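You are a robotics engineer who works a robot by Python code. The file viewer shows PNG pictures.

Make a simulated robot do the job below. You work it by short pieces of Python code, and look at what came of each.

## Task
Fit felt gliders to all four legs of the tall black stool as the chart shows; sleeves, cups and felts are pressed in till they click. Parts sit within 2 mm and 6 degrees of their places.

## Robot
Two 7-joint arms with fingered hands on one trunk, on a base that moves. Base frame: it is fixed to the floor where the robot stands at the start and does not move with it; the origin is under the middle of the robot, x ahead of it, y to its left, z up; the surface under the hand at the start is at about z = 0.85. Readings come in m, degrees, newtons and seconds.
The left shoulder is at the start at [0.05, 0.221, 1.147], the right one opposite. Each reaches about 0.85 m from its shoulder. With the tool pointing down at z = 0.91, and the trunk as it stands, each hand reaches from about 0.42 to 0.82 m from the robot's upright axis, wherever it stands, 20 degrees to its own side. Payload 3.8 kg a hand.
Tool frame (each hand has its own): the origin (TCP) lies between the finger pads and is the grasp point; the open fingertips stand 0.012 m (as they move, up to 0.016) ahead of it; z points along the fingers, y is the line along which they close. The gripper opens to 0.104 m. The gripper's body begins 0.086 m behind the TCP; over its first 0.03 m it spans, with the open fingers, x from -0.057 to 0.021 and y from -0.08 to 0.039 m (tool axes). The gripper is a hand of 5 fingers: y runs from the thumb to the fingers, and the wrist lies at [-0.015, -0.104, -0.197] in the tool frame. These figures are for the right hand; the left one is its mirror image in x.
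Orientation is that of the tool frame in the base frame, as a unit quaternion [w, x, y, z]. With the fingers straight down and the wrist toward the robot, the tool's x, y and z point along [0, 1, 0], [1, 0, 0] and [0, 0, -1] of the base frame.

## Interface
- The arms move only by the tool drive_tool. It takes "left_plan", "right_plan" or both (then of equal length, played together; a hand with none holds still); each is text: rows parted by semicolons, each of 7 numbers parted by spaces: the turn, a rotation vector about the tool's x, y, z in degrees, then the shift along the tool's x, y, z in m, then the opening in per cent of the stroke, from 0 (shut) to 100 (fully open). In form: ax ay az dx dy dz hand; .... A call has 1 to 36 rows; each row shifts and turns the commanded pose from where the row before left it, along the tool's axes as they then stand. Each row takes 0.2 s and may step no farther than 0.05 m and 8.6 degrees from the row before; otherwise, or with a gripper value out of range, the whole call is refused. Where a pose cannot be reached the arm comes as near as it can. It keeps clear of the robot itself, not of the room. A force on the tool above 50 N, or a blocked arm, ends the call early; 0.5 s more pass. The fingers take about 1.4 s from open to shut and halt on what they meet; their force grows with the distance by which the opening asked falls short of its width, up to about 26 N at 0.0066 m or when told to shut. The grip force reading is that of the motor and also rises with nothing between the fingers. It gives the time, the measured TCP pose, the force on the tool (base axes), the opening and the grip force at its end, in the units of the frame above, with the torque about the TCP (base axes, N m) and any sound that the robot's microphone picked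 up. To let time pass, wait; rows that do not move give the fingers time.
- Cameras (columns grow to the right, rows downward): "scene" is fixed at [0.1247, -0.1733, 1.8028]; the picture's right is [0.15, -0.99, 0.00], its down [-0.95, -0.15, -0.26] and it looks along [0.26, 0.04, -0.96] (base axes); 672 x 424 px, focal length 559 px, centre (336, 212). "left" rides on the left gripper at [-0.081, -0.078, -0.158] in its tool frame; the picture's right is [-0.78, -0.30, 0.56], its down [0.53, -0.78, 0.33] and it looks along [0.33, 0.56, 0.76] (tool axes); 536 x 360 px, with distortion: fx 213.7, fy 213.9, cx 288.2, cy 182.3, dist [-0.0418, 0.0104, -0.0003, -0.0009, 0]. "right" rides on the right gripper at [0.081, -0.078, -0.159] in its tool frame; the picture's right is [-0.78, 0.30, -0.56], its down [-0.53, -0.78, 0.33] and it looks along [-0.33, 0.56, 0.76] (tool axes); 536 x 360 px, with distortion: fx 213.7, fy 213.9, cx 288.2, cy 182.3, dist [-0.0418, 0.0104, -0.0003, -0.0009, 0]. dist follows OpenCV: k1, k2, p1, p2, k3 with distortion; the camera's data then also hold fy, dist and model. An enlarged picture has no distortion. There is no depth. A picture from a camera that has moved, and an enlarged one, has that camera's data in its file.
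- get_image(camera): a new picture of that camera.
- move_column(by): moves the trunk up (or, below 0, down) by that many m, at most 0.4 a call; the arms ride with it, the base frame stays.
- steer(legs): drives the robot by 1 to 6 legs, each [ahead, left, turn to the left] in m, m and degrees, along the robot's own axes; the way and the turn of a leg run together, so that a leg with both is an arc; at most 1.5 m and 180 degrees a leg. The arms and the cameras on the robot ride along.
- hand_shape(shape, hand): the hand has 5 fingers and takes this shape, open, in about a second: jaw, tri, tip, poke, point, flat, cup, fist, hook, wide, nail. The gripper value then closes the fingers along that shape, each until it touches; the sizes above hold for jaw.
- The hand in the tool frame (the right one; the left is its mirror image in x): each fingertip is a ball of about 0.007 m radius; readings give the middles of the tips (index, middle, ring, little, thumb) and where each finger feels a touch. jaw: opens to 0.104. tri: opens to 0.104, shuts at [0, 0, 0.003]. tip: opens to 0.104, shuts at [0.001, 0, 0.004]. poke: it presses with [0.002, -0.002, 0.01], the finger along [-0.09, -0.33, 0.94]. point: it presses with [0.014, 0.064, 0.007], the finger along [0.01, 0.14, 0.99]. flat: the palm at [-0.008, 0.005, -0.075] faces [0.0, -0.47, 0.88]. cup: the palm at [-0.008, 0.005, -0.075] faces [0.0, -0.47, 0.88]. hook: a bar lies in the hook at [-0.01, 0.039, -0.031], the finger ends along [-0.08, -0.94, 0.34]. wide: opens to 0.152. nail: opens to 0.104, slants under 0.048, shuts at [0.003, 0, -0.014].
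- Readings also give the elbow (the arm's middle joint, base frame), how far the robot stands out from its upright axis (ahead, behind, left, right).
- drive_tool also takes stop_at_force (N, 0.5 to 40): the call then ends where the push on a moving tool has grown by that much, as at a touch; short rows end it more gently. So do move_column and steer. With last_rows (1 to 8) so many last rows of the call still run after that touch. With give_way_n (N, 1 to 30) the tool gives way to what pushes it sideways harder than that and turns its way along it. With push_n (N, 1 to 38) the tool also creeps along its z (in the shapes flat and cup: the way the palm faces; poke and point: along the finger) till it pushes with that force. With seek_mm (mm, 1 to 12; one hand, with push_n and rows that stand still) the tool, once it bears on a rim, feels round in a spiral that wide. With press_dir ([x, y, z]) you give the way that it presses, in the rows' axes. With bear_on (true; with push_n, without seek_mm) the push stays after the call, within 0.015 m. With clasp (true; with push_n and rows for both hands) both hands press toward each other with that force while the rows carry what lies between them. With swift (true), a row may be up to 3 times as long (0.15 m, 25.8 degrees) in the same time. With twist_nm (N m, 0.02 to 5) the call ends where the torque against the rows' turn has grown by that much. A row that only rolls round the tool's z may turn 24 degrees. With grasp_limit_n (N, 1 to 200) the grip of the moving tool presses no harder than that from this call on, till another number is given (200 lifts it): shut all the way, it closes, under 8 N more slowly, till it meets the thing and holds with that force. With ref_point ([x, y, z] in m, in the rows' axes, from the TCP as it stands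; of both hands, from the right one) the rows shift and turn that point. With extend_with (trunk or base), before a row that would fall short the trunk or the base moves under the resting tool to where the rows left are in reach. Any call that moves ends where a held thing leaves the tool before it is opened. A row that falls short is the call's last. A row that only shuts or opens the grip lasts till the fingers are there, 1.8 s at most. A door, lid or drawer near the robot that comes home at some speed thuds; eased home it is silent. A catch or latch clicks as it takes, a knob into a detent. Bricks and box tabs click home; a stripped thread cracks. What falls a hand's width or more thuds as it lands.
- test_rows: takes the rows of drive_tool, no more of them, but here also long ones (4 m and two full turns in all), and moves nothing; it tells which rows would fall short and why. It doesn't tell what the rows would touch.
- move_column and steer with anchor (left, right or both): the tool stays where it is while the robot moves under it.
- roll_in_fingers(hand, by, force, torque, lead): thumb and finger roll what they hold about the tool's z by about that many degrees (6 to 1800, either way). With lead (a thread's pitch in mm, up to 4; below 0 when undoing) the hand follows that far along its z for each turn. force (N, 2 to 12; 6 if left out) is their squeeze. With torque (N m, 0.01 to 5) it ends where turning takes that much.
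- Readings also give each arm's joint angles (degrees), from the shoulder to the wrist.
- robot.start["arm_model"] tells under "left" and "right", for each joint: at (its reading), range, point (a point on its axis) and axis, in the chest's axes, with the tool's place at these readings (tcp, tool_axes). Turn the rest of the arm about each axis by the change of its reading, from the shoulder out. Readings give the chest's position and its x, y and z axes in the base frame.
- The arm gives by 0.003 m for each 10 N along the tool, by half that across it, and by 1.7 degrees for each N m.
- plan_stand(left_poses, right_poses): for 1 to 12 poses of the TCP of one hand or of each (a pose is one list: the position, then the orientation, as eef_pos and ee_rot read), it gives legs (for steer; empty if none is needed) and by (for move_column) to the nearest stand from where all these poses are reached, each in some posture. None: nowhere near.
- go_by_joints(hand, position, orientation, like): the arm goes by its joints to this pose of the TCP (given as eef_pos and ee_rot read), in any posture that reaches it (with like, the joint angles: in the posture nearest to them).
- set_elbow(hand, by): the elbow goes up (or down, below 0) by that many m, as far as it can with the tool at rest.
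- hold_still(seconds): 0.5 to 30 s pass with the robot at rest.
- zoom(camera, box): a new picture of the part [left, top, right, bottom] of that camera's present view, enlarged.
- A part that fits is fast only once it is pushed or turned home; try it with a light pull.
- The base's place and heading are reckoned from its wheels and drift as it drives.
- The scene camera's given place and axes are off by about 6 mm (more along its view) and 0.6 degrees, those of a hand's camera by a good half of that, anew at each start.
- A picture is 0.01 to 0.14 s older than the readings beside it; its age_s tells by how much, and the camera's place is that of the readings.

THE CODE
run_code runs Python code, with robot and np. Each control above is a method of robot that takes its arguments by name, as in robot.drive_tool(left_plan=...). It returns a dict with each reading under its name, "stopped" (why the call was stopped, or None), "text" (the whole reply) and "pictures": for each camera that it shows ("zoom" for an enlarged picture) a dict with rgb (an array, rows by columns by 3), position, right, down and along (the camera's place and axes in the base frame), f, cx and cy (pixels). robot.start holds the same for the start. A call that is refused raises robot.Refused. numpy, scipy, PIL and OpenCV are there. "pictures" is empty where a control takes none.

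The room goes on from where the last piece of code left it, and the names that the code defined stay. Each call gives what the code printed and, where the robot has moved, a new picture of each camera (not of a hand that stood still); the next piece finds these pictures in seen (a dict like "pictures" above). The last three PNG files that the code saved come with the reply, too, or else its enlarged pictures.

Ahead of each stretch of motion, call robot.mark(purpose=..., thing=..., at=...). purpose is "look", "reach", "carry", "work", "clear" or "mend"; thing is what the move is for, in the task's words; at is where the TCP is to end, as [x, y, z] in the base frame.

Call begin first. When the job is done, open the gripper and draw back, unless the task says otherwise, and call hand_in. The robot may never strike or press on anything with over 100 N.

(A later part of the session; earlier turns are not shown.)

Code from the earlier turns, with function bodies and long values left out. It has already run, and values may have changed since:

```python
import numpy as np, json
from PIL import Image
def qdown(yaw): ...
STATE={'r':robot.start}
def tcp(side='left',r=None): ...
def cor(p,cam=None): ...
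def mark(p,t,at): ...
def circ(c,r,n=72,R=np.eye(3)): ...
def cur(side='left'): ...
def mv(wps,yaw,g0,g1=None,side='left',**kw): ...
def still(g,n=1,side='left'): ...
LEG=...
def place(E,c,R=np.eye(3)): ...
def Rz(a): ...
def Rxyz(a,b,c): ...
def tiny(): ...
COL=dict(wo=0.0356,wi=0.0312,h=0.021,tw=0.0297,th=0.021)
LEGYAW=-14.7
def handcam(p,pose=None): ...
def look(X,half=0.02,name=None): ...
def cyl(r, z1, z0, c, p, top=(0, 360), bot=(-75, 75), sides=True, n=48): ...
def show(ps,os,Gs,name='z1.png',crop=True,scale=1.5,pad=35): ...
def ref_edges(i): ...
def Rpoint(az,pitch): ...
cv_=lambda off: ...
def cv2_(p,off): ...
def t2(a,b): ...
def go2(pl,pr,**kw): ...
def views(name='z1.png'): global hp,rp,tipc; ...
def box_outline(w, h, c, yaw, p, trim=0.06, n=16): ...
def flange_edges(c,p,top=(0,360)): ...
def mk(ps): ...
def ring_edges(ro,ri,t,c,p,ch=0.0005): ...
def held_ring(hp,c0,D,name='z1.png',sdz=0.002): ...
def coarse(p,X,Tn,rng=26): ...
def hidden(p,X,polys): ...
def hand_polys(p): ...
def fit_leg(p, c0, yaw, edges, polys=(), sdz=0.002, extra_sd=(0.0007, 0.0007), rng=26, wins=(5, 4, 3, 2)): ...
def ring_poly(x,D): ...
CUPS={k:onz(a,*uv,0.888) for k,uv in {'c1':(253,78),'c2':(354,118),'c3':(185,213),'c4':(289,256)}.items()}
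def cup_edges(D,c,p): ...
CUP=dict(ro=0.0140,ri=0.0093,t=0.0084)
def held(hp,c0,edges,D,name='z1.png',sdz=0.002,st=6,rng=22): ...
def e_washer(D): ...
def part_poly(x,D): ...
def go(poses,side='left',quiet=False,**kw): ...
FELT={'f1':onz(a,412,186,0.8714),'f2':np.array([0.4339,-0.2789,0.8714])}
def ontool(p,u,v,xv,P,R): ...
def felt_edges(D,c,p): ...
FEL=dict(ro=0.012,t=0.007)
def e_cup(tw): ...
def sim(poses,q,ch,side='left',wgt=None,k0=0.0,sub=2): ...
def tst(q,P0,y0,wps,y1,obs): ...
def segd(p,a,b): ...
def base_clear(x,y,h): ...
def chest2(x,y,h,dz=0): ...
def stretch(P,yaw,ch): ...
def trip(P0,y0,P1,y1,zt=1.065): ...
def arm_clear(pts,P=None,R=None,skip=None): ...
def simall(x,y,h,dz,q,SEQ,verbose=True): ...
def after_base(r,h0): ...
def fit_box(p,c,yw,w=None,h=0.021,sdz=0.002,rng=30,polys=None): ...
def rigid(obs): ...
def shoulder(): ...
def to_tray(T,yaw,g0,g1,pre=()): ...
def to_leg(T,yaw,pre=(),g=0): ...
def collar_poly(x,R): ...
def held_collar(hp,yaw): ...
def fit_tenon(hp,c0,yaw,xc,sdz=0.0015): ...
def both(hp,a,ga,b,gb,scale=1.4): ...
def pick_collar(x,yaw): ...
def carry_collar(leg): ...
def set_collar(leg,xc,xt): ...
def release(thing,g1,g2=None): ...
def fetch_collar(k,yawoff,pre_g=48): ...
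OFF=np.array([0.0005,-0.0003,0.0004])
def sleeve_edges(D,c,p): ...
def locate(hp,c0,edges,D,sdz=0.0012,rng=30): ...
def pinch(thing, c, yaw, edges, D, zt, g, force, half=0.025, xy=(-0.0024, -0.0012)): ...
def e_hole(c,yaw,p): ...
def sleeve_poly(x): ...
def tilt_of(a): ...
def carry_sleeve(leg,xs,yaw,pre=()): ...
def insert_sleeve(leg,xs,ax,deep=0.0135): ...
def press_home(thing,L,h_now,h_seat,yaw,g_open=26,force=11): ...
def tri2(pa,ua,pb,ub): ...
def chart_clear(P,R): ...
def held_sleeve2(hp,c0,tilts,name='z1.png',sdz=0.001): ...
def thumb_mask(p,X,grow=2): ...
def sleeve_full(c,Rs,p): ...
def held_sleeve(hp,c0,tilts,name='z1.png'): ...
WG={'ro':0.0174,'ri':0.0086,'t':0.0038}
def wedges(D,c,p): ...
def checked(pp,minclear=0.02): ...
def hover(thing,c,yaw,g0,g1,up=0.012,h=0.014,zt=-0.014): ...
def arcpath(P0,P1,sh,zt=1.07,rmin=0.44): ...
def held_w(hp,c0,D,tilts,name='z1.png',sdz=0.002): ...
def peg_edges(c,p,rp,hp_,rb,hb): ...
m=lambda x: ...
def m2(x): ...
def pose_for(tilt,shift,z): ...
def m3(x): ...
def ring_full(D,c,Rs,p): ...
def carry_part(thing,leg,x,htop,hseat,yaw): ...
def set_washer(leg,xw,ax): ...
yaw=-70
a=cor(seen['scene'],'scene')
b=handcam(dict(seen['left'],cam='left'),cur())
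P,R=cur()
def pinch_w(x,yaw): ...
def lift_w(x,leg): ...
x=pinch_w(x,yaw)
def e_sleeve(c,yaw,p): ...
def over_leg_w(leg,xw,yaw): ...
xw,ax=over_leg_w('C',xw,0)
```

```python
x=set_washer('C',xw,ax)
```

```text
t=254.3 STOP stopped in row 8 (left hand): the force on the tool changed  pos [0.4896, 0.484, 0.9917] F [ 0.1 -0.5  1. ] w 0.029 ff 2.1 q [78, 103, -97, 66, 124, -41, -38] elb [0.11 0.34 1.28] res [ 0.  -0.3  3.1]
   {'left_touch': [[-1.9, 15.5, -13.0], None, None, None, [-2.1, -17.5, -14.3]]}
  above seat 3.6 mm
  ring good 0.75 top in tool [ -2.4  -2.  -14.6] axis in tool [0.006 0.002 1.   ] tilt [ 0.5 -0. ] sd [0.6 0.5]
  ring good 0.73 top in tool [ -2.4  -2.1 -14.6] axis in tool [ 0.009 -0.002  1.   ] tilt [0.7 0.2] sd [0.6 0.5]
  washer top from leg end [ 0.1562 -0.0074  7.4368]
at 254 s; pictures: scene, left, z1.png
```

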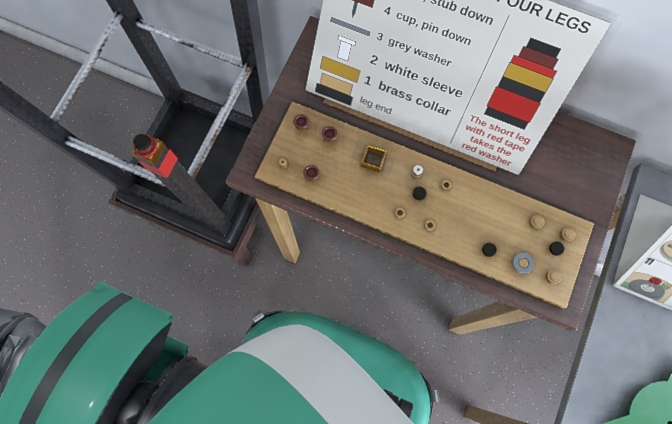

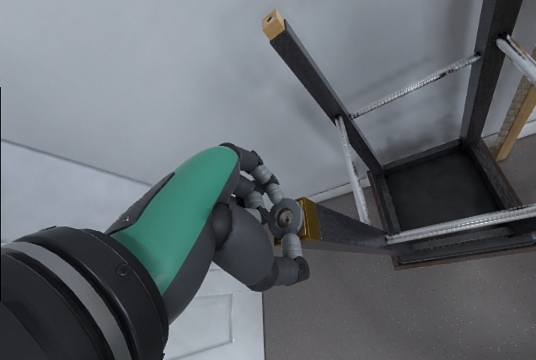

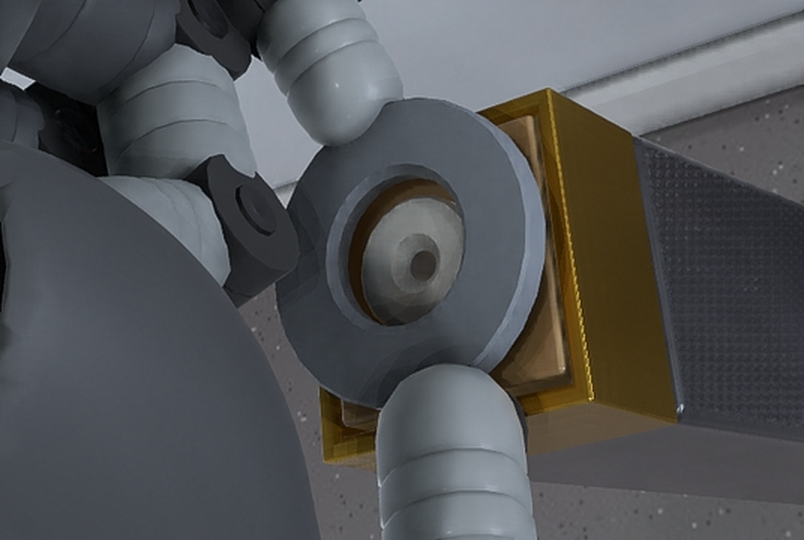

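```python
P,R=cur();mark('clear','grey washer',P+[0,0,0.03]);d=-0.0006*R[:,1]
r=go([(P+d+[0,0,0.0003],R,0),(P+d+[0,0,0.0005],R,38),(P+d+[0,0,0.001],R,44)],quiet=True)
hp=look(LEG['C']+[0,0,0.004],half=0.03);x,o,g=held_w(hp,LEG['C']+[0,0,0.0038],WG,[(0,0)],sdz=0.002);print((x[:3]-LEG['C'])*1e3,r.get('left_touch'))
```

```text
ring good 0.73 top in tool [-2.1 -2.4 -9.5] axis in tool [0.007 0.01  1.   ] tilt [ 0.5 -0.5] sd [0.5 0.6]
[-0.3017 -0.1573  3.8229] None
at 256 s; pictures: scene, left, z1.png
```

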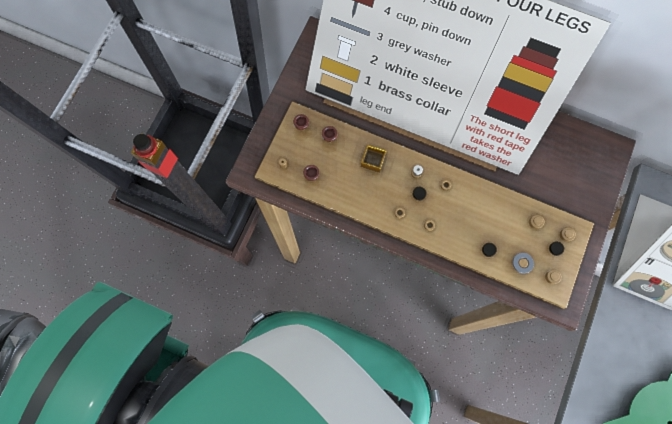

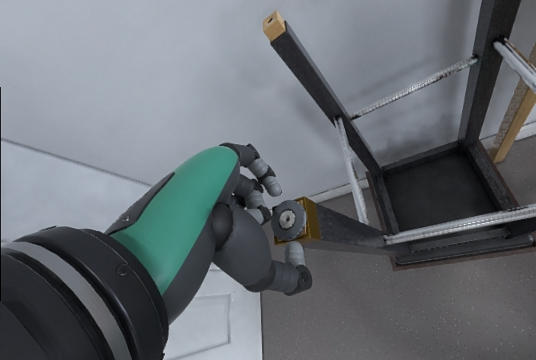

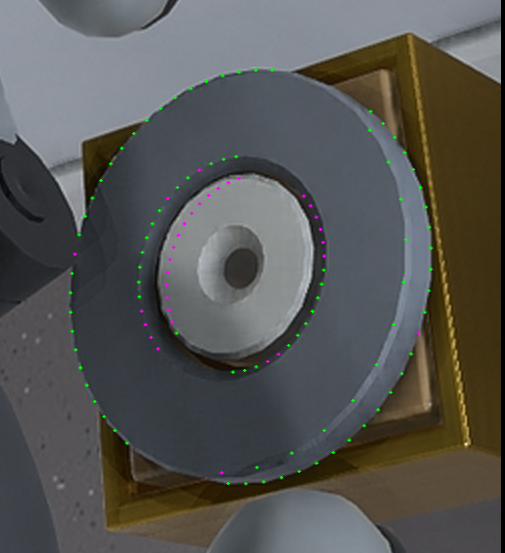

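```python
c=CUPS['c4']+OFF;yaw=-30
r=hover('cup',c,yaw,44,40,up=0.014)
hp=look(c-[0,0,0.004],half=0.03);x,o,g=locate(hp,c,cup_edges,CUP);show([hp],[o],[g],scale=1.5,pad=80)
```

```text
plan: 20 rows, clear 0.044 C12, chart 0.121, err 0.0003, end elbow [0.25 0.27 1.2 ]
t=260.6  pos [0.4403, -0.0859, 0.9033] F [ 0.2  0.6 -0.1] w 0.0423 ff 0.0 q [54, 68, -83, 125, 30, -52, 59] elb [0.25 0.27 1.2 ] res [1.1 0.4 0.9]
  part at [ 0.4374 -0.0857  0.8872] sd [0.31 0.1  0.52] coarse [-0.5  1.9  0. ] 4.6 good 57/64
at 261 s; pictures: scene, left, z1.png
```

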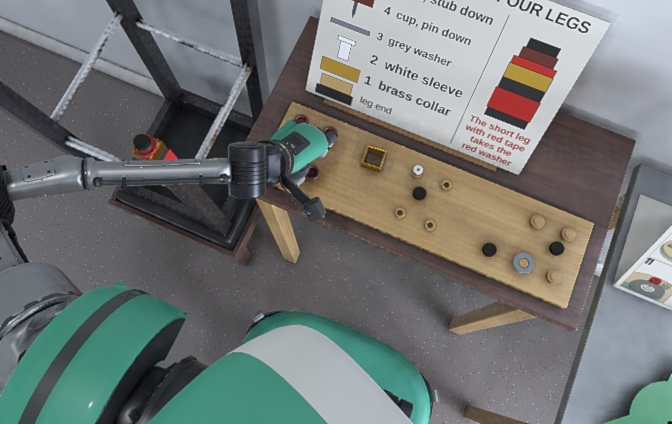

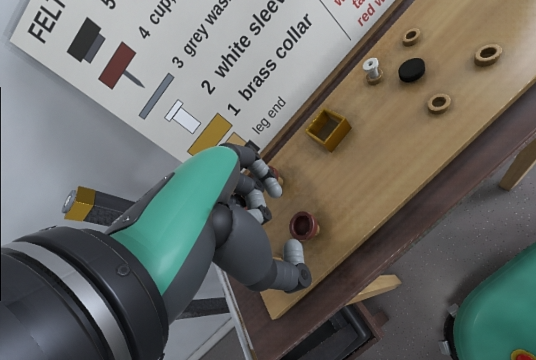

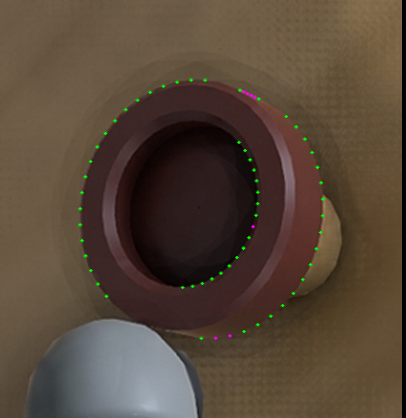

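```python
def get_cup(x,yaw,leg):
    x=pinch('cup',x,yaw,cup_edges,CUP,-0.015,38,7,half=0.028)
    P,R=cur();mark('carry','cup',LEG[leg]+[0,0,0.0])
    r=go([(P+[0,0,z],R,0) for z in (0.006,0.015,0.026)])
    P1,R1=cur();c0=x+(P1-P);hp=look(c0-[0,0,0.004],half=0.03)
    return held(hp,c0,cup_edges,CUP,sdz=0.001)[0]
xc=get_cup(x,yaw,'C')
```

```text
part at [ 0.4385 -0.0861  0.887 ] sd [0.28 0.09 0.4 ] coarse [ 1.  -0.3  0. ] 3.6 good 59/68
  off before shutting [0.2 0.9 0.6]
t=263.9  pos [0.4402, -0.0858, 0.8724] F [0.19 0.01 0.33] w 0.0224 ff 7.1 q [51, 66, -84, 121, 25, -49, 61] elb [0.25 0.27 1.18] res [-0.5 -0.8  0.3]
   {'left_touch': [[-2.3, 13.4, -10.6], None, None, None, [-2.4, -14.3, -11.0]]}
t=264.9  pos [0.4422, -0.086, 0.8983] F [ 0.9  0.6 -0.1] w 0.0214 ff 7.0 q [53, 68, -82, 125, 29, -51, 59] elb [0.25 0.27 1.19] res [ 1.6 -0.8  0.2]
   {'left_touch': [[-2.0, 13.9, -11.3], None, None, None, [-2.2, -14.7, -9.8]]}
  fit: n=43 good=41 rms=0.32
  part top in tool [ -3.   -1.3 -14.8] tilt [0.  0.5] sd [0.47 0.12 0.66] [1.1 0.8]
at 265 s; pictures: scene, left, z1.png
```

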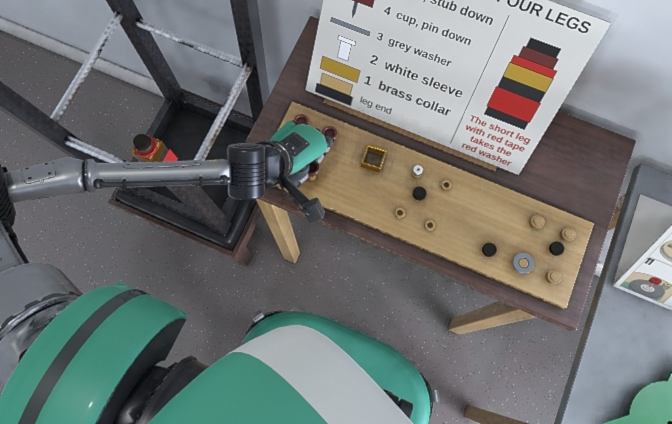

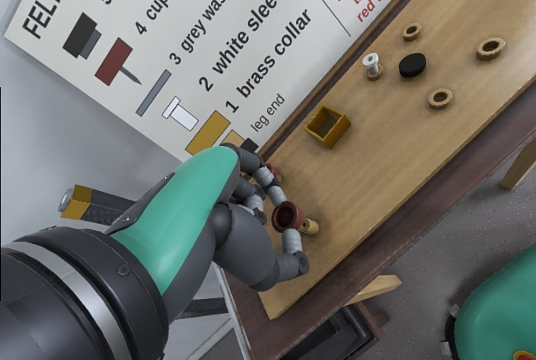

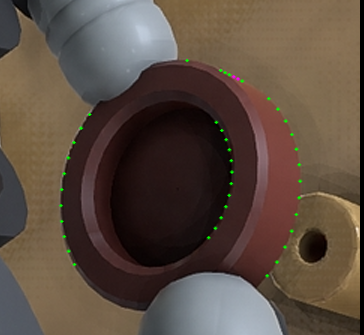

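```python
def e_washerG(c,yaw,p):
    Eb=cyl(0.0033,0.0038,0,c,p,bot=None,sides=False,n=24)+cyl(0.0076,0.0038,0,c,p,top=(-80,80),bot=None,sides=False,n=48)
    return box_outline(COL['wo'],0.021,c,yaw,p,n=22),Eb
def washer_poly(c): return np.r_[circ(c+[0,0,0.0038],0.0174),circ(c,0.0174)]
def fit_leg2(p,c0,yaw,edges,polys,cover,**kw):
    # like fit_leg, but the outline's points hidden by what lies on the leg are left out
    def ed(c,yw,p_):
        Ea,Eb=edges(c,yw,p_);out=[]
        for X,T in Ea:
            k=~hidden(p_,place([(X,T)],c,Rz(yw))[0],cover(c))
            if k.any(): out.append((X[k],T[k]))
        return out,Eb
    return fit_leg(p,c0,yaw,ed,polys,**kw)
def over_leg_cup(leg,xc,yaw):
    c0=carry_part('cup',leg,xc,0.048,0.0139,yaw)
    hp=look(LEG[leg]+[0,0,0.02],half=0.048)
    xc,o,g=held(hp,c0,cup_edges,CUP,name=None,sdz=0.0006)
    ax,xl,ol,gl=fit_leg2(hp,LEG[leg],LEGYAW,e_washerG,[part_poly(xc,CUP)],lambda c:[washer_poly(c)]);both(hp,o,g,ol,gl,scale=1.6);print('  shift',(ax-xc[:3])*1e3);return xc,ax
xc,ax=over_leg_cup('C',xc,0)
```

```text
plan: 20 rows, clear 0.028 C12, chart 0.122, err 0.0003, end elbow [0.1  0.34 1.29]
t=269.3  pos [0.4885, 0.4858, 1.0322] F [ 0.2 -0.5  0.2] w 0.0208 ff 6.8 q [77, 105, -90, 66, 120, -46, -35] elb [0.1  0.34 1.29] res [-0.2  1.   0.2]
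   {'left_touch': [[-0.4, 12.7, -10.3], None, None, None, [-1.6, -14.4, -12.1]]}
  fit: n=40 good=35 rms=0.34
  part top in tool [ -2.6  -2.1 -14.7] tilt [ 0.5 -1. ] sd [0.34 0.27 0.56] [1.4 1.7]
  fit: n=108 good=90 rms=0.29
  leg axis [0.4871 0.4809 0.9989] yaw -14.4 outline off [-0.2  0.7] sd [0.35 0.28 0.96] coarse [-0.4 -0.2  0. ] 4.4
  shift [  0.5964  -1.8796 -47.8152]
at 269 s; pictures: scene, left, z1.png
```

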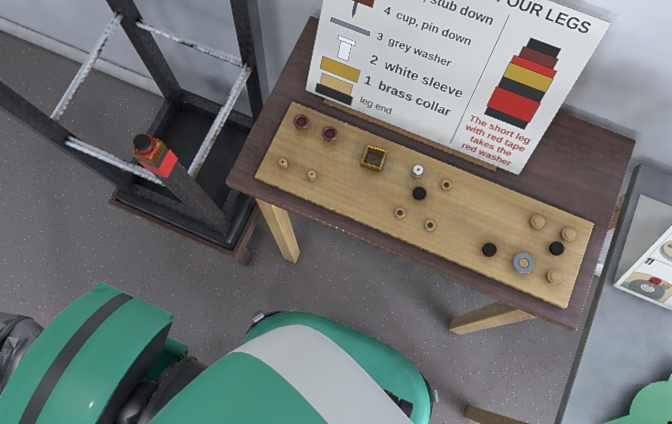

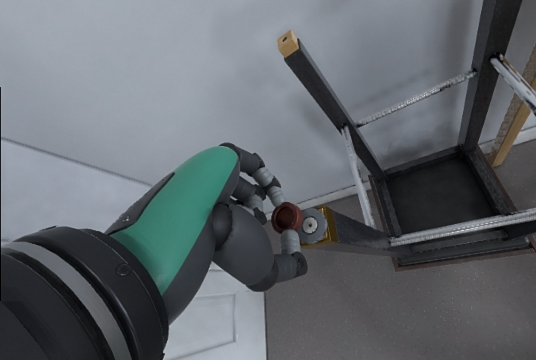

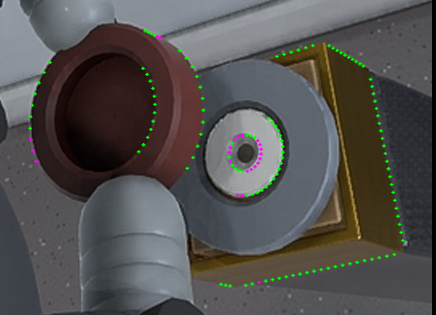

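```python
def press_part(thing,leg,x,ax,htop,zs,force=9):
    P,R=cur();T0=P+(ax+[0,0,htop]-x[:3]);LEG[leg]=ax.copy();mark('work',thing,T0)
    r=go([(T0+[0,0,z],R,0) for z in zs],stop_at_force=force);gap=tcp()[0][2]-T0[2];print('  above seat %.1f mm'%(gap*1e3));return r,T0
ax=ax+[0,0.0004,0]
r,T0=press_part('cup','C',xc,ax,0.0139,(0.026,0.019,0.014,0.009,0.005,0.002,-0.001,-0.004))
hp=look(LEG['C']+[0,0,0.008],half=0.03);P,R=cur()
x,o,g=held(hp,LEG['C']+[0,0,0.0139],cup_edges,CUP);print((x[:3]-LEG['C'])*1e3)
```

```text
t=271.5  pos [0.4892, 0.4844, 0.9977] F [-1.9  0.4  7.5] w 0.0216 ff 6.7 q [77, 103, -96, 65, 125, -41, -39] elb [0.11 0.34 1.28] res [-0.   0.5  3.6]
   {'left_touch': [[-2.9, 13.1, -9.3], None, None, None, [-2.1, -13.7, -10.9]], 'heard': 'snap'}
  above seat -0.4 mm
  fit: n=43 good=38 rms=0.42
  part top in tool [ -3.6  -2.3 -16.4] tilt [-0.6  0.7] sd [0.55 0.46 1.  ] [0.9 1.2]
[-0.2144 -0.9675 11.5984]
at 271 s; pictures: scene, left, z1.png
```

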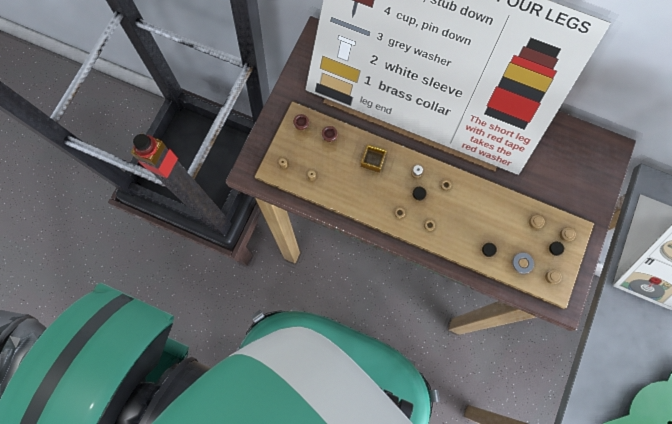

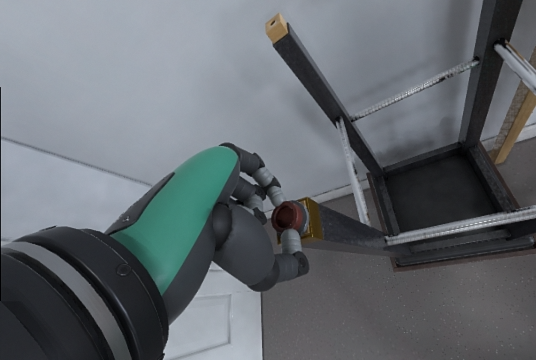

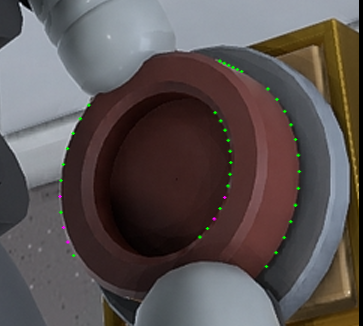

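```python
def pull(thing,T0,dz=0.0022):
    P,R=cur();mark('work',thing,T0+[0,0,dz]);z0=tcp()[0][2]
    r=go([(np.r_[P[:2],T0[2]-0.0005],R,0),(np.r_[P[:2],T0[2]+dz],R,0),(np.r_[P[:2],T0[2]+dz],R,0),(np.r_[P[:2],T0[2]+dz],R,0)]);return r
r=pull('cup',T0,0.0028);tiny()
```

```text
t=272.4  pos [0.4899, 0.4845, 0.9995] F [-1.27  0.06 -2.05] w 0.0206 ff 7.4 q [77, 104, -96, 66, 124, -42, -38] elb [0.11 0.34 1.28] res [ 0.7  0.6 -1.4]
   {'left_touch': [[0.3, 13.2, -9.6], None, None, None, [-1.5, -14.8, -10.4]]}
at 272 s; pictures: scene
```

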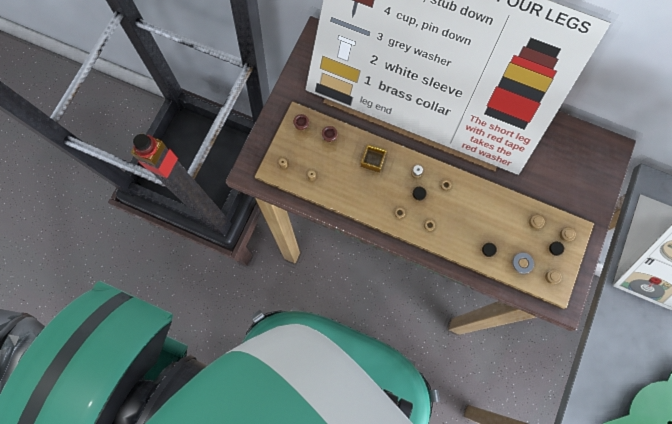

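```python
def let_go(thing,g1,g2):
    P,R=cur();mark('clear',thing,P+[0,0,0.05])
    go([(P-[0,0,0.0015],R,g1),(P-[0,0,0.001],R,g2)],quiet=True)
let_go('cup',30,36)
hp=look(LEG['C']+[0,0,0.008],half=0.03);x,o,g=held(hp,LEG['C']+[0,0,0.0139],cup_edges,CUP,name='z0.png');print((x[:3]-LEG['C'])*1e3)
c=CUPS['c2']+OFF+[0.001,0.001,-0.001];yaw=-30
r=hover('cup',c,yaw,36,40,up=0.014)
hp=look(c-[0,0,0.004],half=0.03);x,o,g=locate(hp,c,cup_edges,CUP);show([hp],[o],[g],scale=1.5,pad=80)
```

```text
fit: n=60 good=56 rms=0.31
  part top in tool [ -2.6  -2.2 -12.8] tilt [-0.1 -0.4] sd [0.35 0.33 0.71] [0.7 0.9]
[ 0.3667  0.0855 13.4772]
  plan: 21 rows, clear 0.044 C12, chart 0.051, err 0.0002, end elbow [0.28 0.24 1.18]
t=278.5  pos [0.5164, -0.1045, 0.9001] F [ 0.   0.3 -0.7] w 0.0419 ff 0.0 q [60, 59, -82, 109, 40, -49, 49] elb [0.28 0.24 1.19] res [-0.7  1.1 -1.3]
  part at [ 0.5138 -0.1063  0.8873] sd [0.29 0.09 0.5 ] coarse [-1.3  0.8  0. ] 4.4 good 64/71
at 279 s; pictures: scene, left, z0.png, z1.png
```

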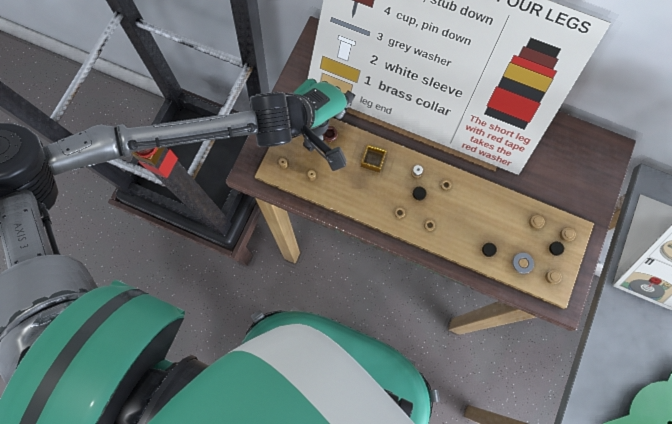

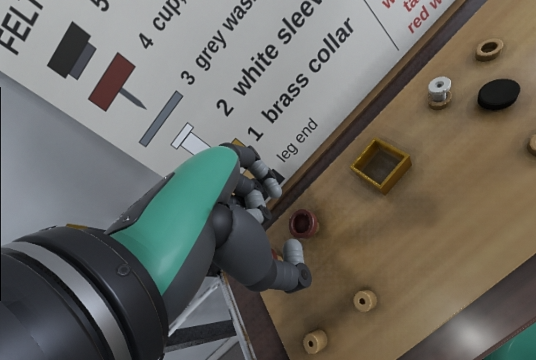

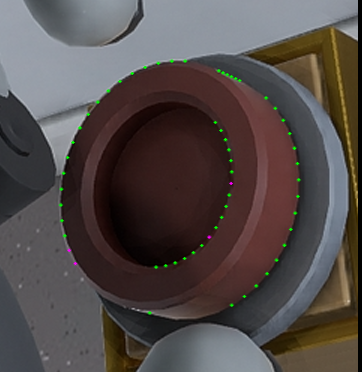

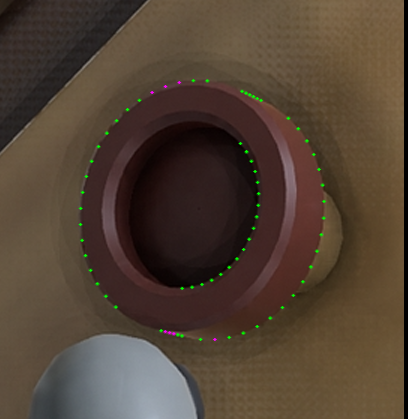

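```python
xc=get_cup(x,yaw,'B')
P,R=cur();tt=R.T@(xc[:3]-P);assert np.hypot(xc[3],xc[4])<4 and abs(tt[2]+0.015)<0.002 and 0.019<STATE['r']['left_width']<0.025
xc,ax=over_leg_cup('B',xc,-14.7)
```

```text
part at [ 0.5132 -0.1062  0.8869] sd [0.29 0.09 0.42] coarse [-0.8  0.1  0. ] 4.2 good 53/62
  off before shutting [-0.5 -0.4 -0.2]
t=281.1  pos [0.5185, -0.1048, 0.8736] F [ 0.25 -0.12  0.49] w 0.0219 ff 7.1 q [57, 58, -82, 106, 37, -46, 50] elb [0.28 0.23 1.18] res [ 2.5 -0.3  1.9]
   {'left_touch': [[-2.0, 13.5, -10.3], None, None, None, [-2.2, -15.1, -11.7]]}
t=282.2  pos [0.5179, -0.1038, 0.8989] F [-0.5 -1.3 -0.4] w 0.0217 ff 6.6 q [59, 59, -81, 109, 40, -49, 49] elb [0.28 0.24 1.18] res [1.1 0.8 0.6]
   {'left_touch': [[-2.0, 13.4, -10.3], None, None, None, [-3.6, -13.8, -10.7]]}
  fit: n=44 good=40 rms=0.28
  part top in tool [ -3.8  -1.6 -14.4] tilt [-0.8 -1.3] sd [0.45 0.13 0.64] [1.1 0.8]
  plan: 13 rows, clear 0.028 B12, chart 0.054, err 0.0003, end elbow [0.31 0.22 1.23]
t=285.2  pos [0.7225, 0.0827, 1.0326] F [ 0.2 -0.5 -0.3] w 0.0213 ff 7.2 q [75, 55, -70, 64, 73, -54, 9] elb [0.31 0.22 1.23] res [-2.2  1.   0.4]
   {'left_touch': [[-2.4, 13.3, -9.8], None, None, None, [-0.9, -14.5, -8.4]]}
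  fit: n=43 good=38 rms=0.37
  part top in tool [ -3.4  -2.1 -14.3] tilt [-1.8 -2.4] sd [0.38 0.2  0.55] [1.4 1.4]
  fit: n=112 good=92 rms=0.30
  leg axis [0.7219 0.0788 0.9986] yaw -15.0 outline off [-0.1  0.4] sd [0.29 0.16 0.76] coarse [-0.2  0.6  0. ] 5.4
  shift [  1.0206  -0.6905 -48.2082]
at 285 s; pictures: scene, left, z1.png
```

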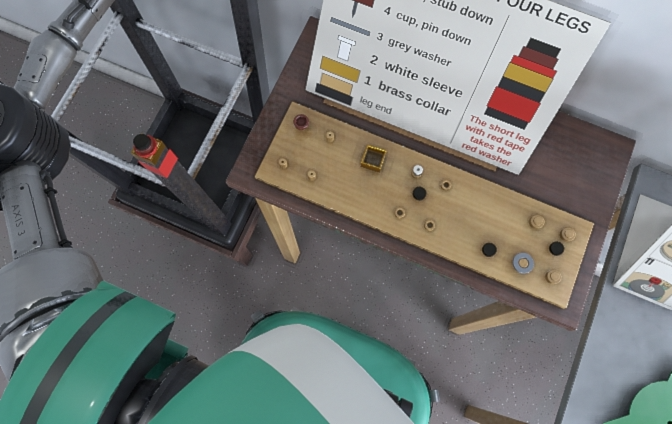

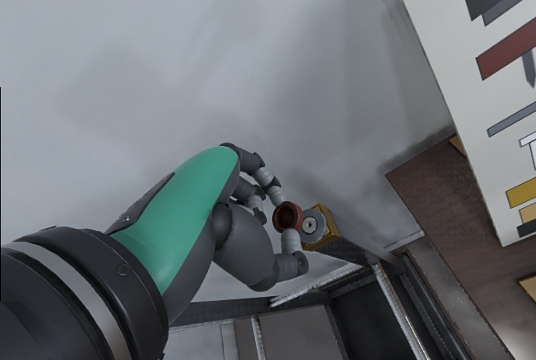

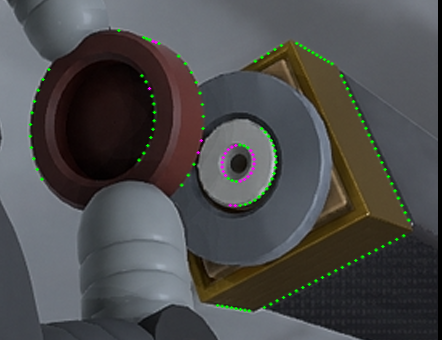

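```python
a_=Rxyz(xc[3],xc[4],0)@[0,0,-1];xc2=xc.copy();xc2[:2]+=a_[:2]*0.011;ax=ax+[0,0.0003,0]
r,T0=press_part('cup','B',xc2,ax,0.0137,(0.026,0.019,0.014,0.009,0.005,0.002,-0.001,-0.0042))
if r.get('heard')=='snap': r=pull('cup',T0,0.003)
hp=look(LEG['B']+[0,0,0.008],half=0.03);Image.fromarray(hp['rgb']).save('z1.png')
```

```text
t=287.4  pos [0.7242, 0.0804, 0.9968] F [-2.5  0.1  6.5] w 0.0219 ff 6.7 q [72, 54, -70, 62, 73, -50, 8] elb [0.31 0.21 1.22] res [-0.  -1.7  3.1]
   {'left_touch': [[-1.8, 13.2, -9.1], None, None, None, [-0.6, -13.9, -7.8]], 'heard': 'snap'}
  above seat -1.1 mm
t=288.3  pos [0.7245, 0.0819, 0.9993] F [-0.65 -0.14 -2.86] w 0.0209 ff 6.6 q [72, 54, -70, 62, 73, -51, 9] elb [0.31 0.21 1.22] res [ 0.3 -0.2 -1.6]
   {'left_touch': [[-1.7, 13.1, -9.7], None, None, None, [-1.0, -14.4, -7.0]]}
at 288 s; pictures: scene, left, z1.png
```

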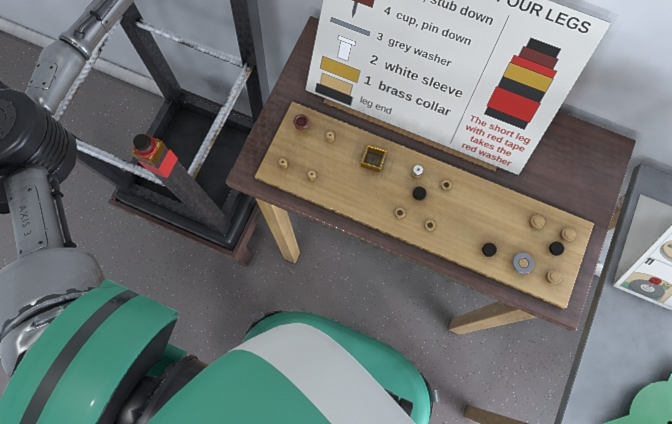

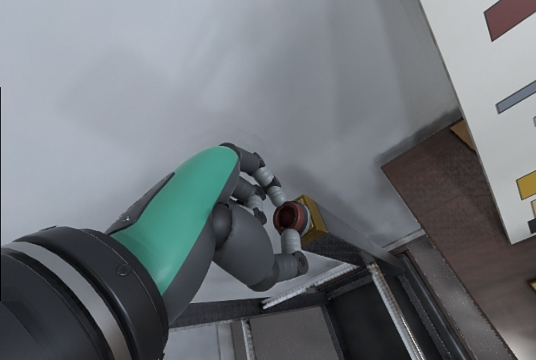

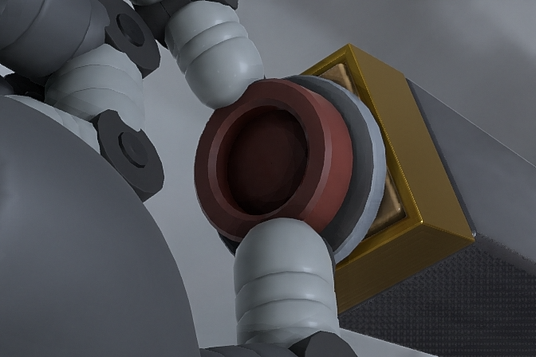

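```python
let_go('cup',30,36)
hp=look(LEG['B']+[0,0,0.008],half=0.03);x,o,g=held(hp,LEG['B']+[0,0,0.0139],cup_edges,CUP,name='z0.png');print((x[:3]-LEG['B'])*1e3)
c=FELT['f4']+OFF;yaw=-88
r=hover('felt',c,yaw,36,34,up=0.014)
hp=look(c-[0,0,0.003],half=0.03);x,o,g=locate(hp,c,felt_edges,FEL);show([hp],[o],[g],scale=1.5,pad=120)
```

```text
fit: n=67 good=67 rms=0.24
  part top in tool [ -3.6  -1.9 -11.9] tilt [-0.2  0.2] sd [0.29 0.18 0.5 ] [0.7 0.6]
[-0.3719 -0.0188 13.3082]
  plan: 24 rows, clear 0.044 B12, chart 0.022, err 0.0003, end elbow [ 0.29 -0.11  1.15]
t=295.2  pos [0.3754, -0.525, 0.8861] F [0.6 0.1 0.2] w 0.036 ff 0.0 q [66, -14, -88, 46, 75, -43, -16] elb [ 0.29 -0.11  1.16] res [ 0.6 -2.5  0.3]
  part at [ 0.3729 -0.5215  0.8719] sd [0.23 0.23 0.52] coarse [ 0.6 -0.1  0. ] 6.7 good 48/48
at 295 s; pictures: scene, left, z0.png, z1.png
```

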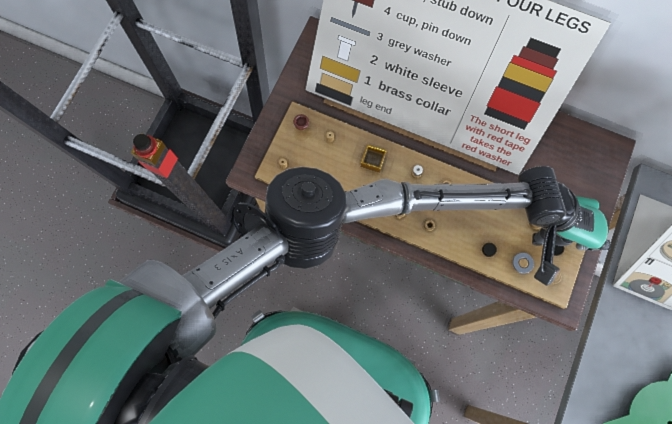

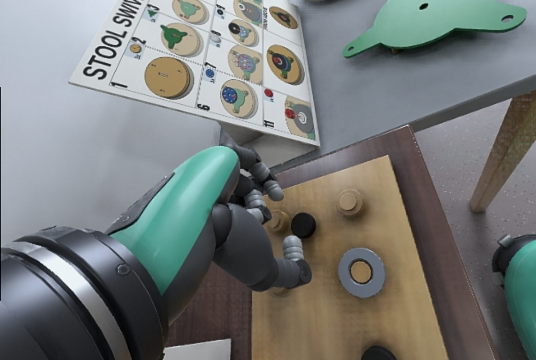

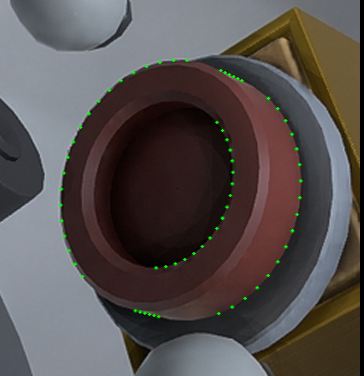

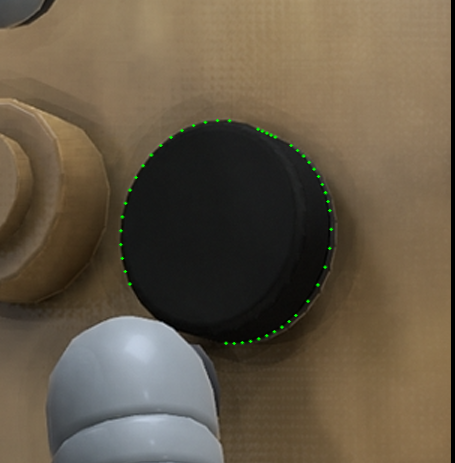

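```python
def get_felt(x,yaw,leg):
    x=pinch('felt',x,yaw,felt_edges,FEL,-0.0135,34,6,half=0.026)
    P,R=cur();mark('carry','felt',LEG[leg]+[0,0,0.008])
    r=go([(P+[0,0,z],R,0) for z in (0.005,0.012,0.022)])
    P1,R1=cur();c0=x+(P1-P);hp=look(c0-[0,0,0.003],half=0.028)
    return held(hp,c0,felt_edges,FEL,sdz=0.001)[0]
xf=get_felt(x,yaw,'B')
```

```text
part at [ 0.3728 -0.5214  0.8713] sd [0.2  0.19 0.37] coarse [-0.4  0.4  0. ] 3.6 good 53/53
  off before shutting [-0.2 -0.4  0.7]
t=297.7  pos [0.3756, -0.5231, 0.8587] F [0.15 0.06 0.15] w 0.0185 ff 5.8 q [63, -16, -87, 41, 76, -41, -20] elb [ 0.28 -0.12  1.15] res [ 0.2 -0.2  0.2]
   {'left_touch': [[-3.0, 11.0, -11.2], None, None, None, [-2.1, -12.2, -14.2]]}
t=298.7  pos [0.3749, -0.5224, 0.8829] F [-1.1  0.6  0.1] w 0.0179 ff 6.4 q [65, -14, -87, 46, 74, -43, -16] elb [ 0.29 -0.11  1.15] res [-0.6  0.6  2.3]
   {'left_touch': [[-2.6, 11.3, -12.6], None, None, None, [-1.5, -12.0, -13.9]]}
  fit: n=33 good=31 rms=0.35
  part top in tool [ -3.7  -1.9 -12.5] tilt [-2.1 -2.8] sd [0.31 0.39 0.7 ] [2.  1.7]
at 299 s; pictures: scene, left, z1.png
```

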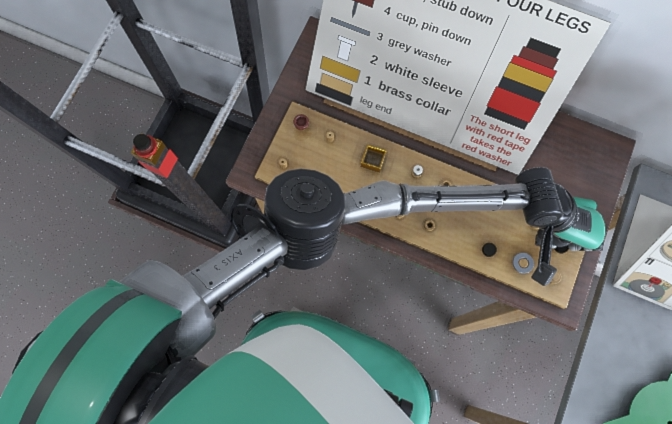

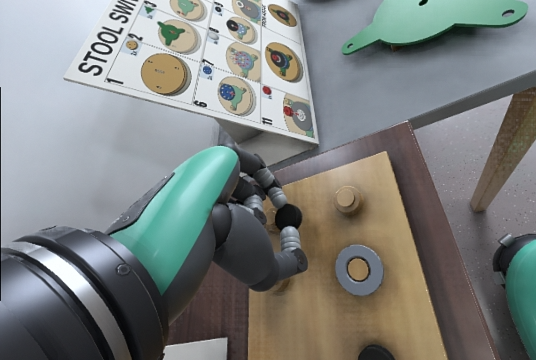

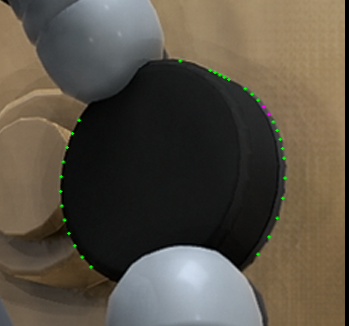

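```python
HC=0.0135
def over_leg_felt(leg,xf,yaw):
    c0=carry_part('felt',leg,xf,HC+0.0075+0.030,HC+0.0075,yaw)
    hp=look(LEG[leg]+[0,0,0.024],half=0.048)
    xf,o,g=held(hp,c0,felt_edges,FEL,name=None,sdz=0.0006,st=3)
    ax,xl,ol,gl=fit_leg2(hp,LEG[leg],LEGYAW,e_cup(HC-CUP['t']),[part_poly(xf,FEL)],lambda c:[washer_poly(c),ring_poly(np.r_[c+[0,0,HC],0,0],CUP)]);both(hp,o,g,ol,gl,scale=1.6);print('  shift',(ax-xf[:3])*1e3);return xf,ax
xf,ax=over_leg_felt('B',xf,-14.7)
```

```text
plan: 23 rows, clear 0.030 B12, chart 0.026, err 0.0003, end elbow [0.31 0.22 1.24]
t=303.7  pos [0.7245, 0.0815, 1.0389] F [-0.2 -0.6 -0.1] w 0.0176 ff 6.3 q [80, 56, -78, 63, 78, -53, 9] elb [0.31 0.22 1.24] res [-0.1 -0.7  1.8]
   {'left_touch': [[-3.6, 10.2, -12.1], None, None, None, [-1.7, -11.9, -13.9]]}
  fit: n=33 good=29 rms=0.37
  part top in tool [ -3.4  -1.4 -12.5] tilt [-0.3  0.4] sd [0.4  0.24 0.55] [2.  1.8]
  fit: n=115 good=99 rms=0.40
  leg axis [0.7219 0.0776 0.9982] yaw -14.4 outline off [-0.7 -0.3] sd [0.29 0.19 0.79] coarse [-0.4 -1.3  0. ] 4.1
  shift [ -0.476   -1.1002 -52.7291]
at 304 s; pictures: scene, left, z1.png
```

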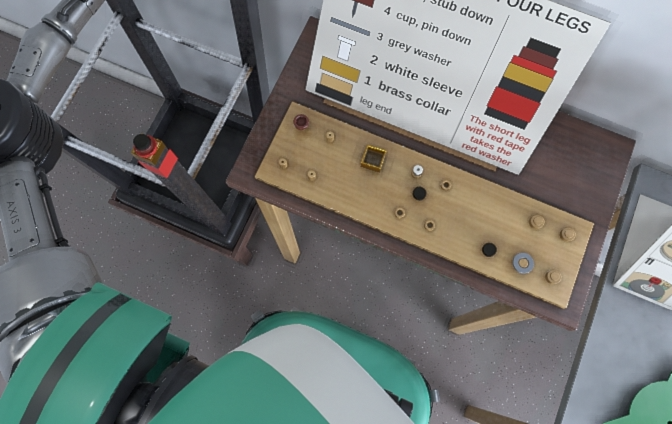

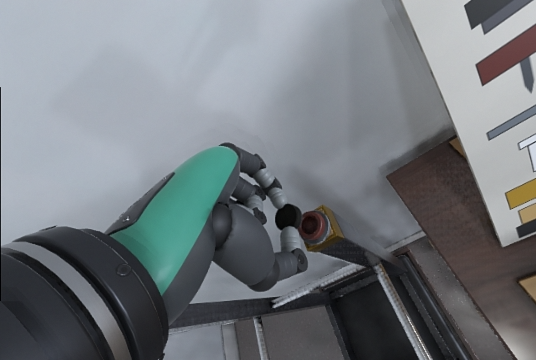

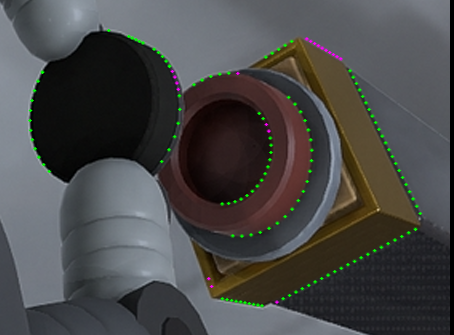

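```python
ax=ax+[-0.0002,-0.0001,0]
r,T0=press_part('felt','B',xf,ax,HC+0.0075,(0.022,0.014,0.009,0.006,0.0035,0.001,-0.002,-0.005))
if r.get('heard')=='snap': r=pull('felt',T0,0.0034)
hp=look(LEG['B']+[0,0,0.014],half=0.03);Image.fromarray(hp['rgb']).save('z1.png')
```

```text
t=305.8  pos [0.7238, 0.0812, 1.0061] F [-0.3  0.9  6.8] w 0.0181 ff 6.1 q [77, 55, -78, 62, 77, -49, 9] elb [0.31 0.22 1.23] res [-0.1  0.8  4.4]
   {'left_touch': [[-4.3, 10.8, -9.8], None, None, None, [-2.1, -12.1, -13.0]], 'heard': 'snap'}
  above seat -0.6 mm
t=306.7  pos [0.7241, 0.0815, 1.0083] F [-0.1  -0.28 -2.13] w 0.017 ff 5.9 q [77, 55, -78, 62, 77, -50, 9] elb [0.31 0.22 1.23] res [ 0.2  1.1 -1.8]
   {'left_touch': [[-2.5, 11.3, -11.8], None, None, None, [-2.1, -12.0, -12.8]]}
at 307 s; pictures: scene, left, z1.png
```

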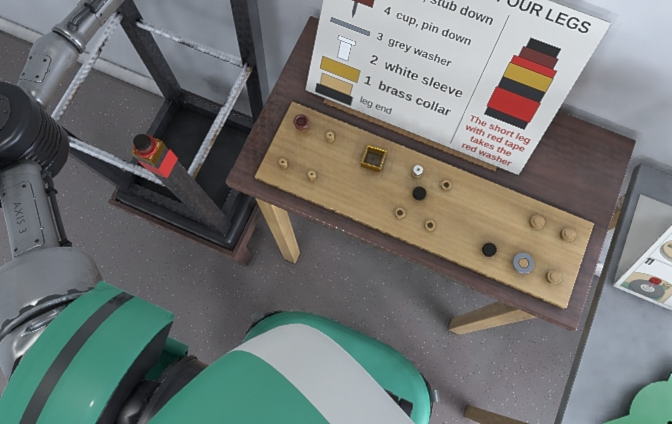

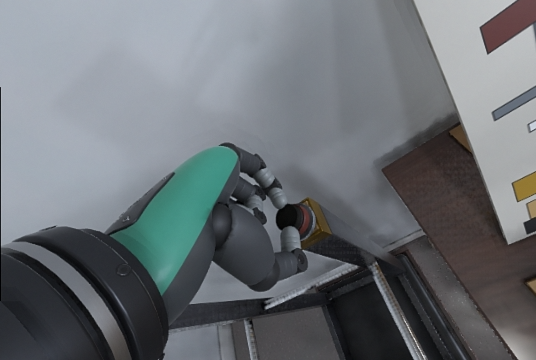

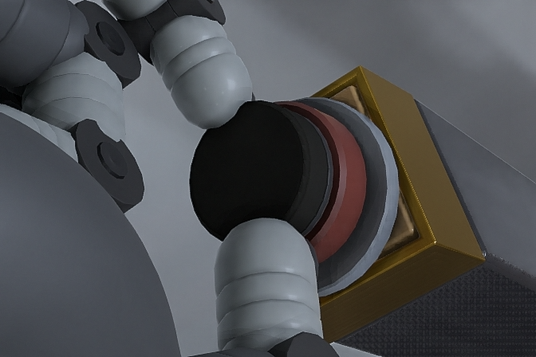

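```python
let_go('felt',26,34)
hp=look(LEG['B']+[0,0,0.014],half=0.03);x,o,g=held(hp,LEG['B']+[0,0,0.021],felt_edges,FEL,name='z0.png');print((x[:3]-LEG['B'])*1e3)
c=FELT['f3']+OFF;yaw=-65
r=hover('felt',c,yaw,34,34,up=0.014)
hp=look(c-[0,0,0.003],half=0.03);x,o,g=locate(hp,c,felt_edges,FEL);show([hp],[o],[g],scale=1.5,pad=120)
```

```text
fit: n=57 good=54 rms=0.33
  part top in tool [ -3.9  -1.5 -11.4] tilt [ 1.6 -3.5] sd [0.35 0.22 0.64] [1.6 1.4]
[-0.5808 -0.4328 22.2987]
  plan: 21 rows, clear 0.031 B12, chart 0.030, err 0.0003, end elbow [0.34 0.02 1.15]
t=313.2  pos [0.3567, -0.4053, 0.8836] F [-0.3  0.1  0.2] w 0.0354 ff 0.1 q [66, 13, -95, 91, 41, -51, 42] elb [0.34 0.01 1.15] res [ 1.   2.7 -2.2]
  part at [ 0.354  -0.4069  0.8717] sd [0.29 0.12 0.48] coarse [0.9 1.  0. ] 6.5 good 54/55
at 313 s; pictures: scene, left, z0.png, z1.png
```

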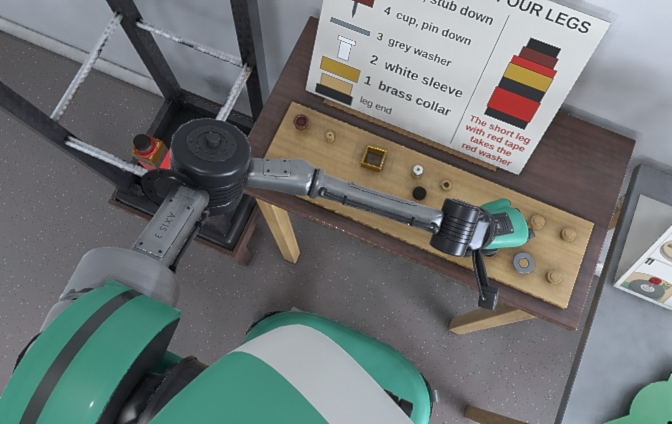

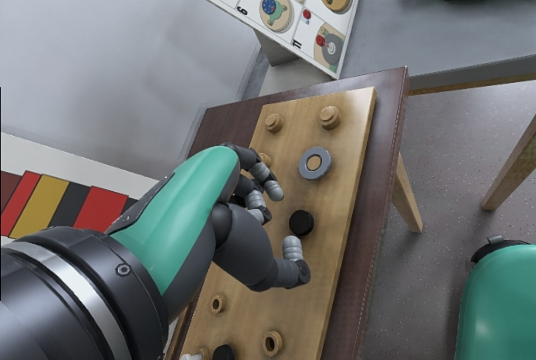

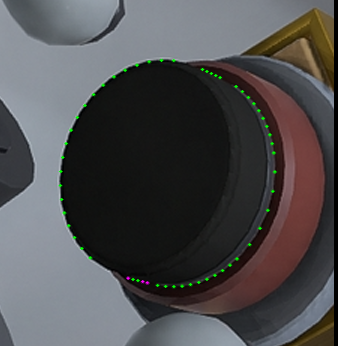

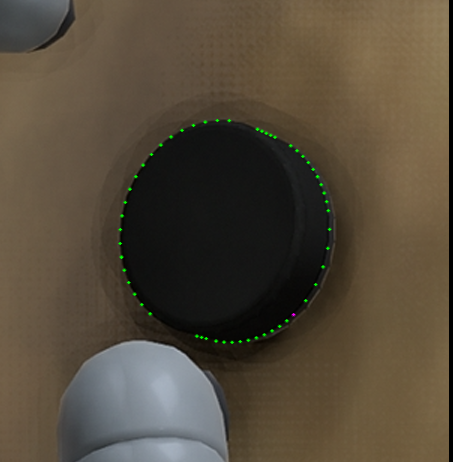

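```python
xf=get_felt(x,yaw,'C')
P,R=cur();tt=R.T@(xf[:3]-P);assert np.hypot(xf[3],xf[4])<6 and abs(tt[2]+0.013)<0.002 and 0.015<STATE['r']['left_width']<0.021
xf,ax=over_leg_felt('C',xf,0)
```

```text
part at [ 0.3525 -0.4064  0.8712] sd [0.27 0.12 0.39] coarse [-1.8  0.7  0. ] 4.0 good 49/50
  off before shutting [ 0.2 -1.1  0.9]
t=316.4  pos [0.3561, -0.4073, 0.8577] F [ 0.17  0.13 -0.11] w 0.0179 ff 6.4 q [65, 12, -97, 88, 39, -48, 42] elb [0.33 0.01 1.14] res [ 0.7 -0.6  0.1]
   {'left_touch': [[-4.0, 11.1, -13.0], None, None, None, [-4.2, -12.3, -15.0]]}
t=317.5  pos [0.3561, -0.4069, 0.879] F [ 0.7 -0.6 -0.3] w 0.0171 ff 6.3 q [66, 12, -96, 91, 41, -50, 42] elb [0.34 0.02 1.15] res [ 0.5 -0.1 -0.6]
   {'left_touch': [[-4.0, 11.3, -13.3], None, None, None, [-4.1, -12.5, -14.3]]}
  fit: n=32 good=32 rms=0.16
  part top in tool [ -3.5  -0.6 -13.6] tilt [1.3 0.7] sd [0.43 0.27 0.71] [1.8 1.1]
  plan: 29 rows, clear 0.029 C12, chart 0.116, err 0.0003, end elbow [0.1  0.34 1.28]
t=323.7  pos [0.4843, 0.4853, 1.0358] F [ 1.  -0.6  0.9] w 0.017 ff 6.1 q [85, 107, -94, 68, 115, -48, -32] elb [0.1  0.34 1.28] res [-3.3  0.5 -0.5]
   {'left_touch': [[-4.3, 11.3, -13.1], None, None, None, [-3.8, -12.0, -15.1]]}
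  fit: n=31 good=29 rms=0.39
  part top in tool [ -4.3  -1.5 -13.7] tilt [ 3.1 -1.6] sd [0.37 0.29 0.54] [1.9 2.2]
  fit: n=105 good=96 rms=0.31
  leg axis [0.4872 0.482  0.9993] yaw -14.2 outline off [-0.4  0.4] sd [0.33 0.26 0.88] coarse [-0.1  1.1  0. ] 3.5
  shift [  3.836    1.079  -50.3553]
at 324 s; pictures: scene, left, z1.png
```

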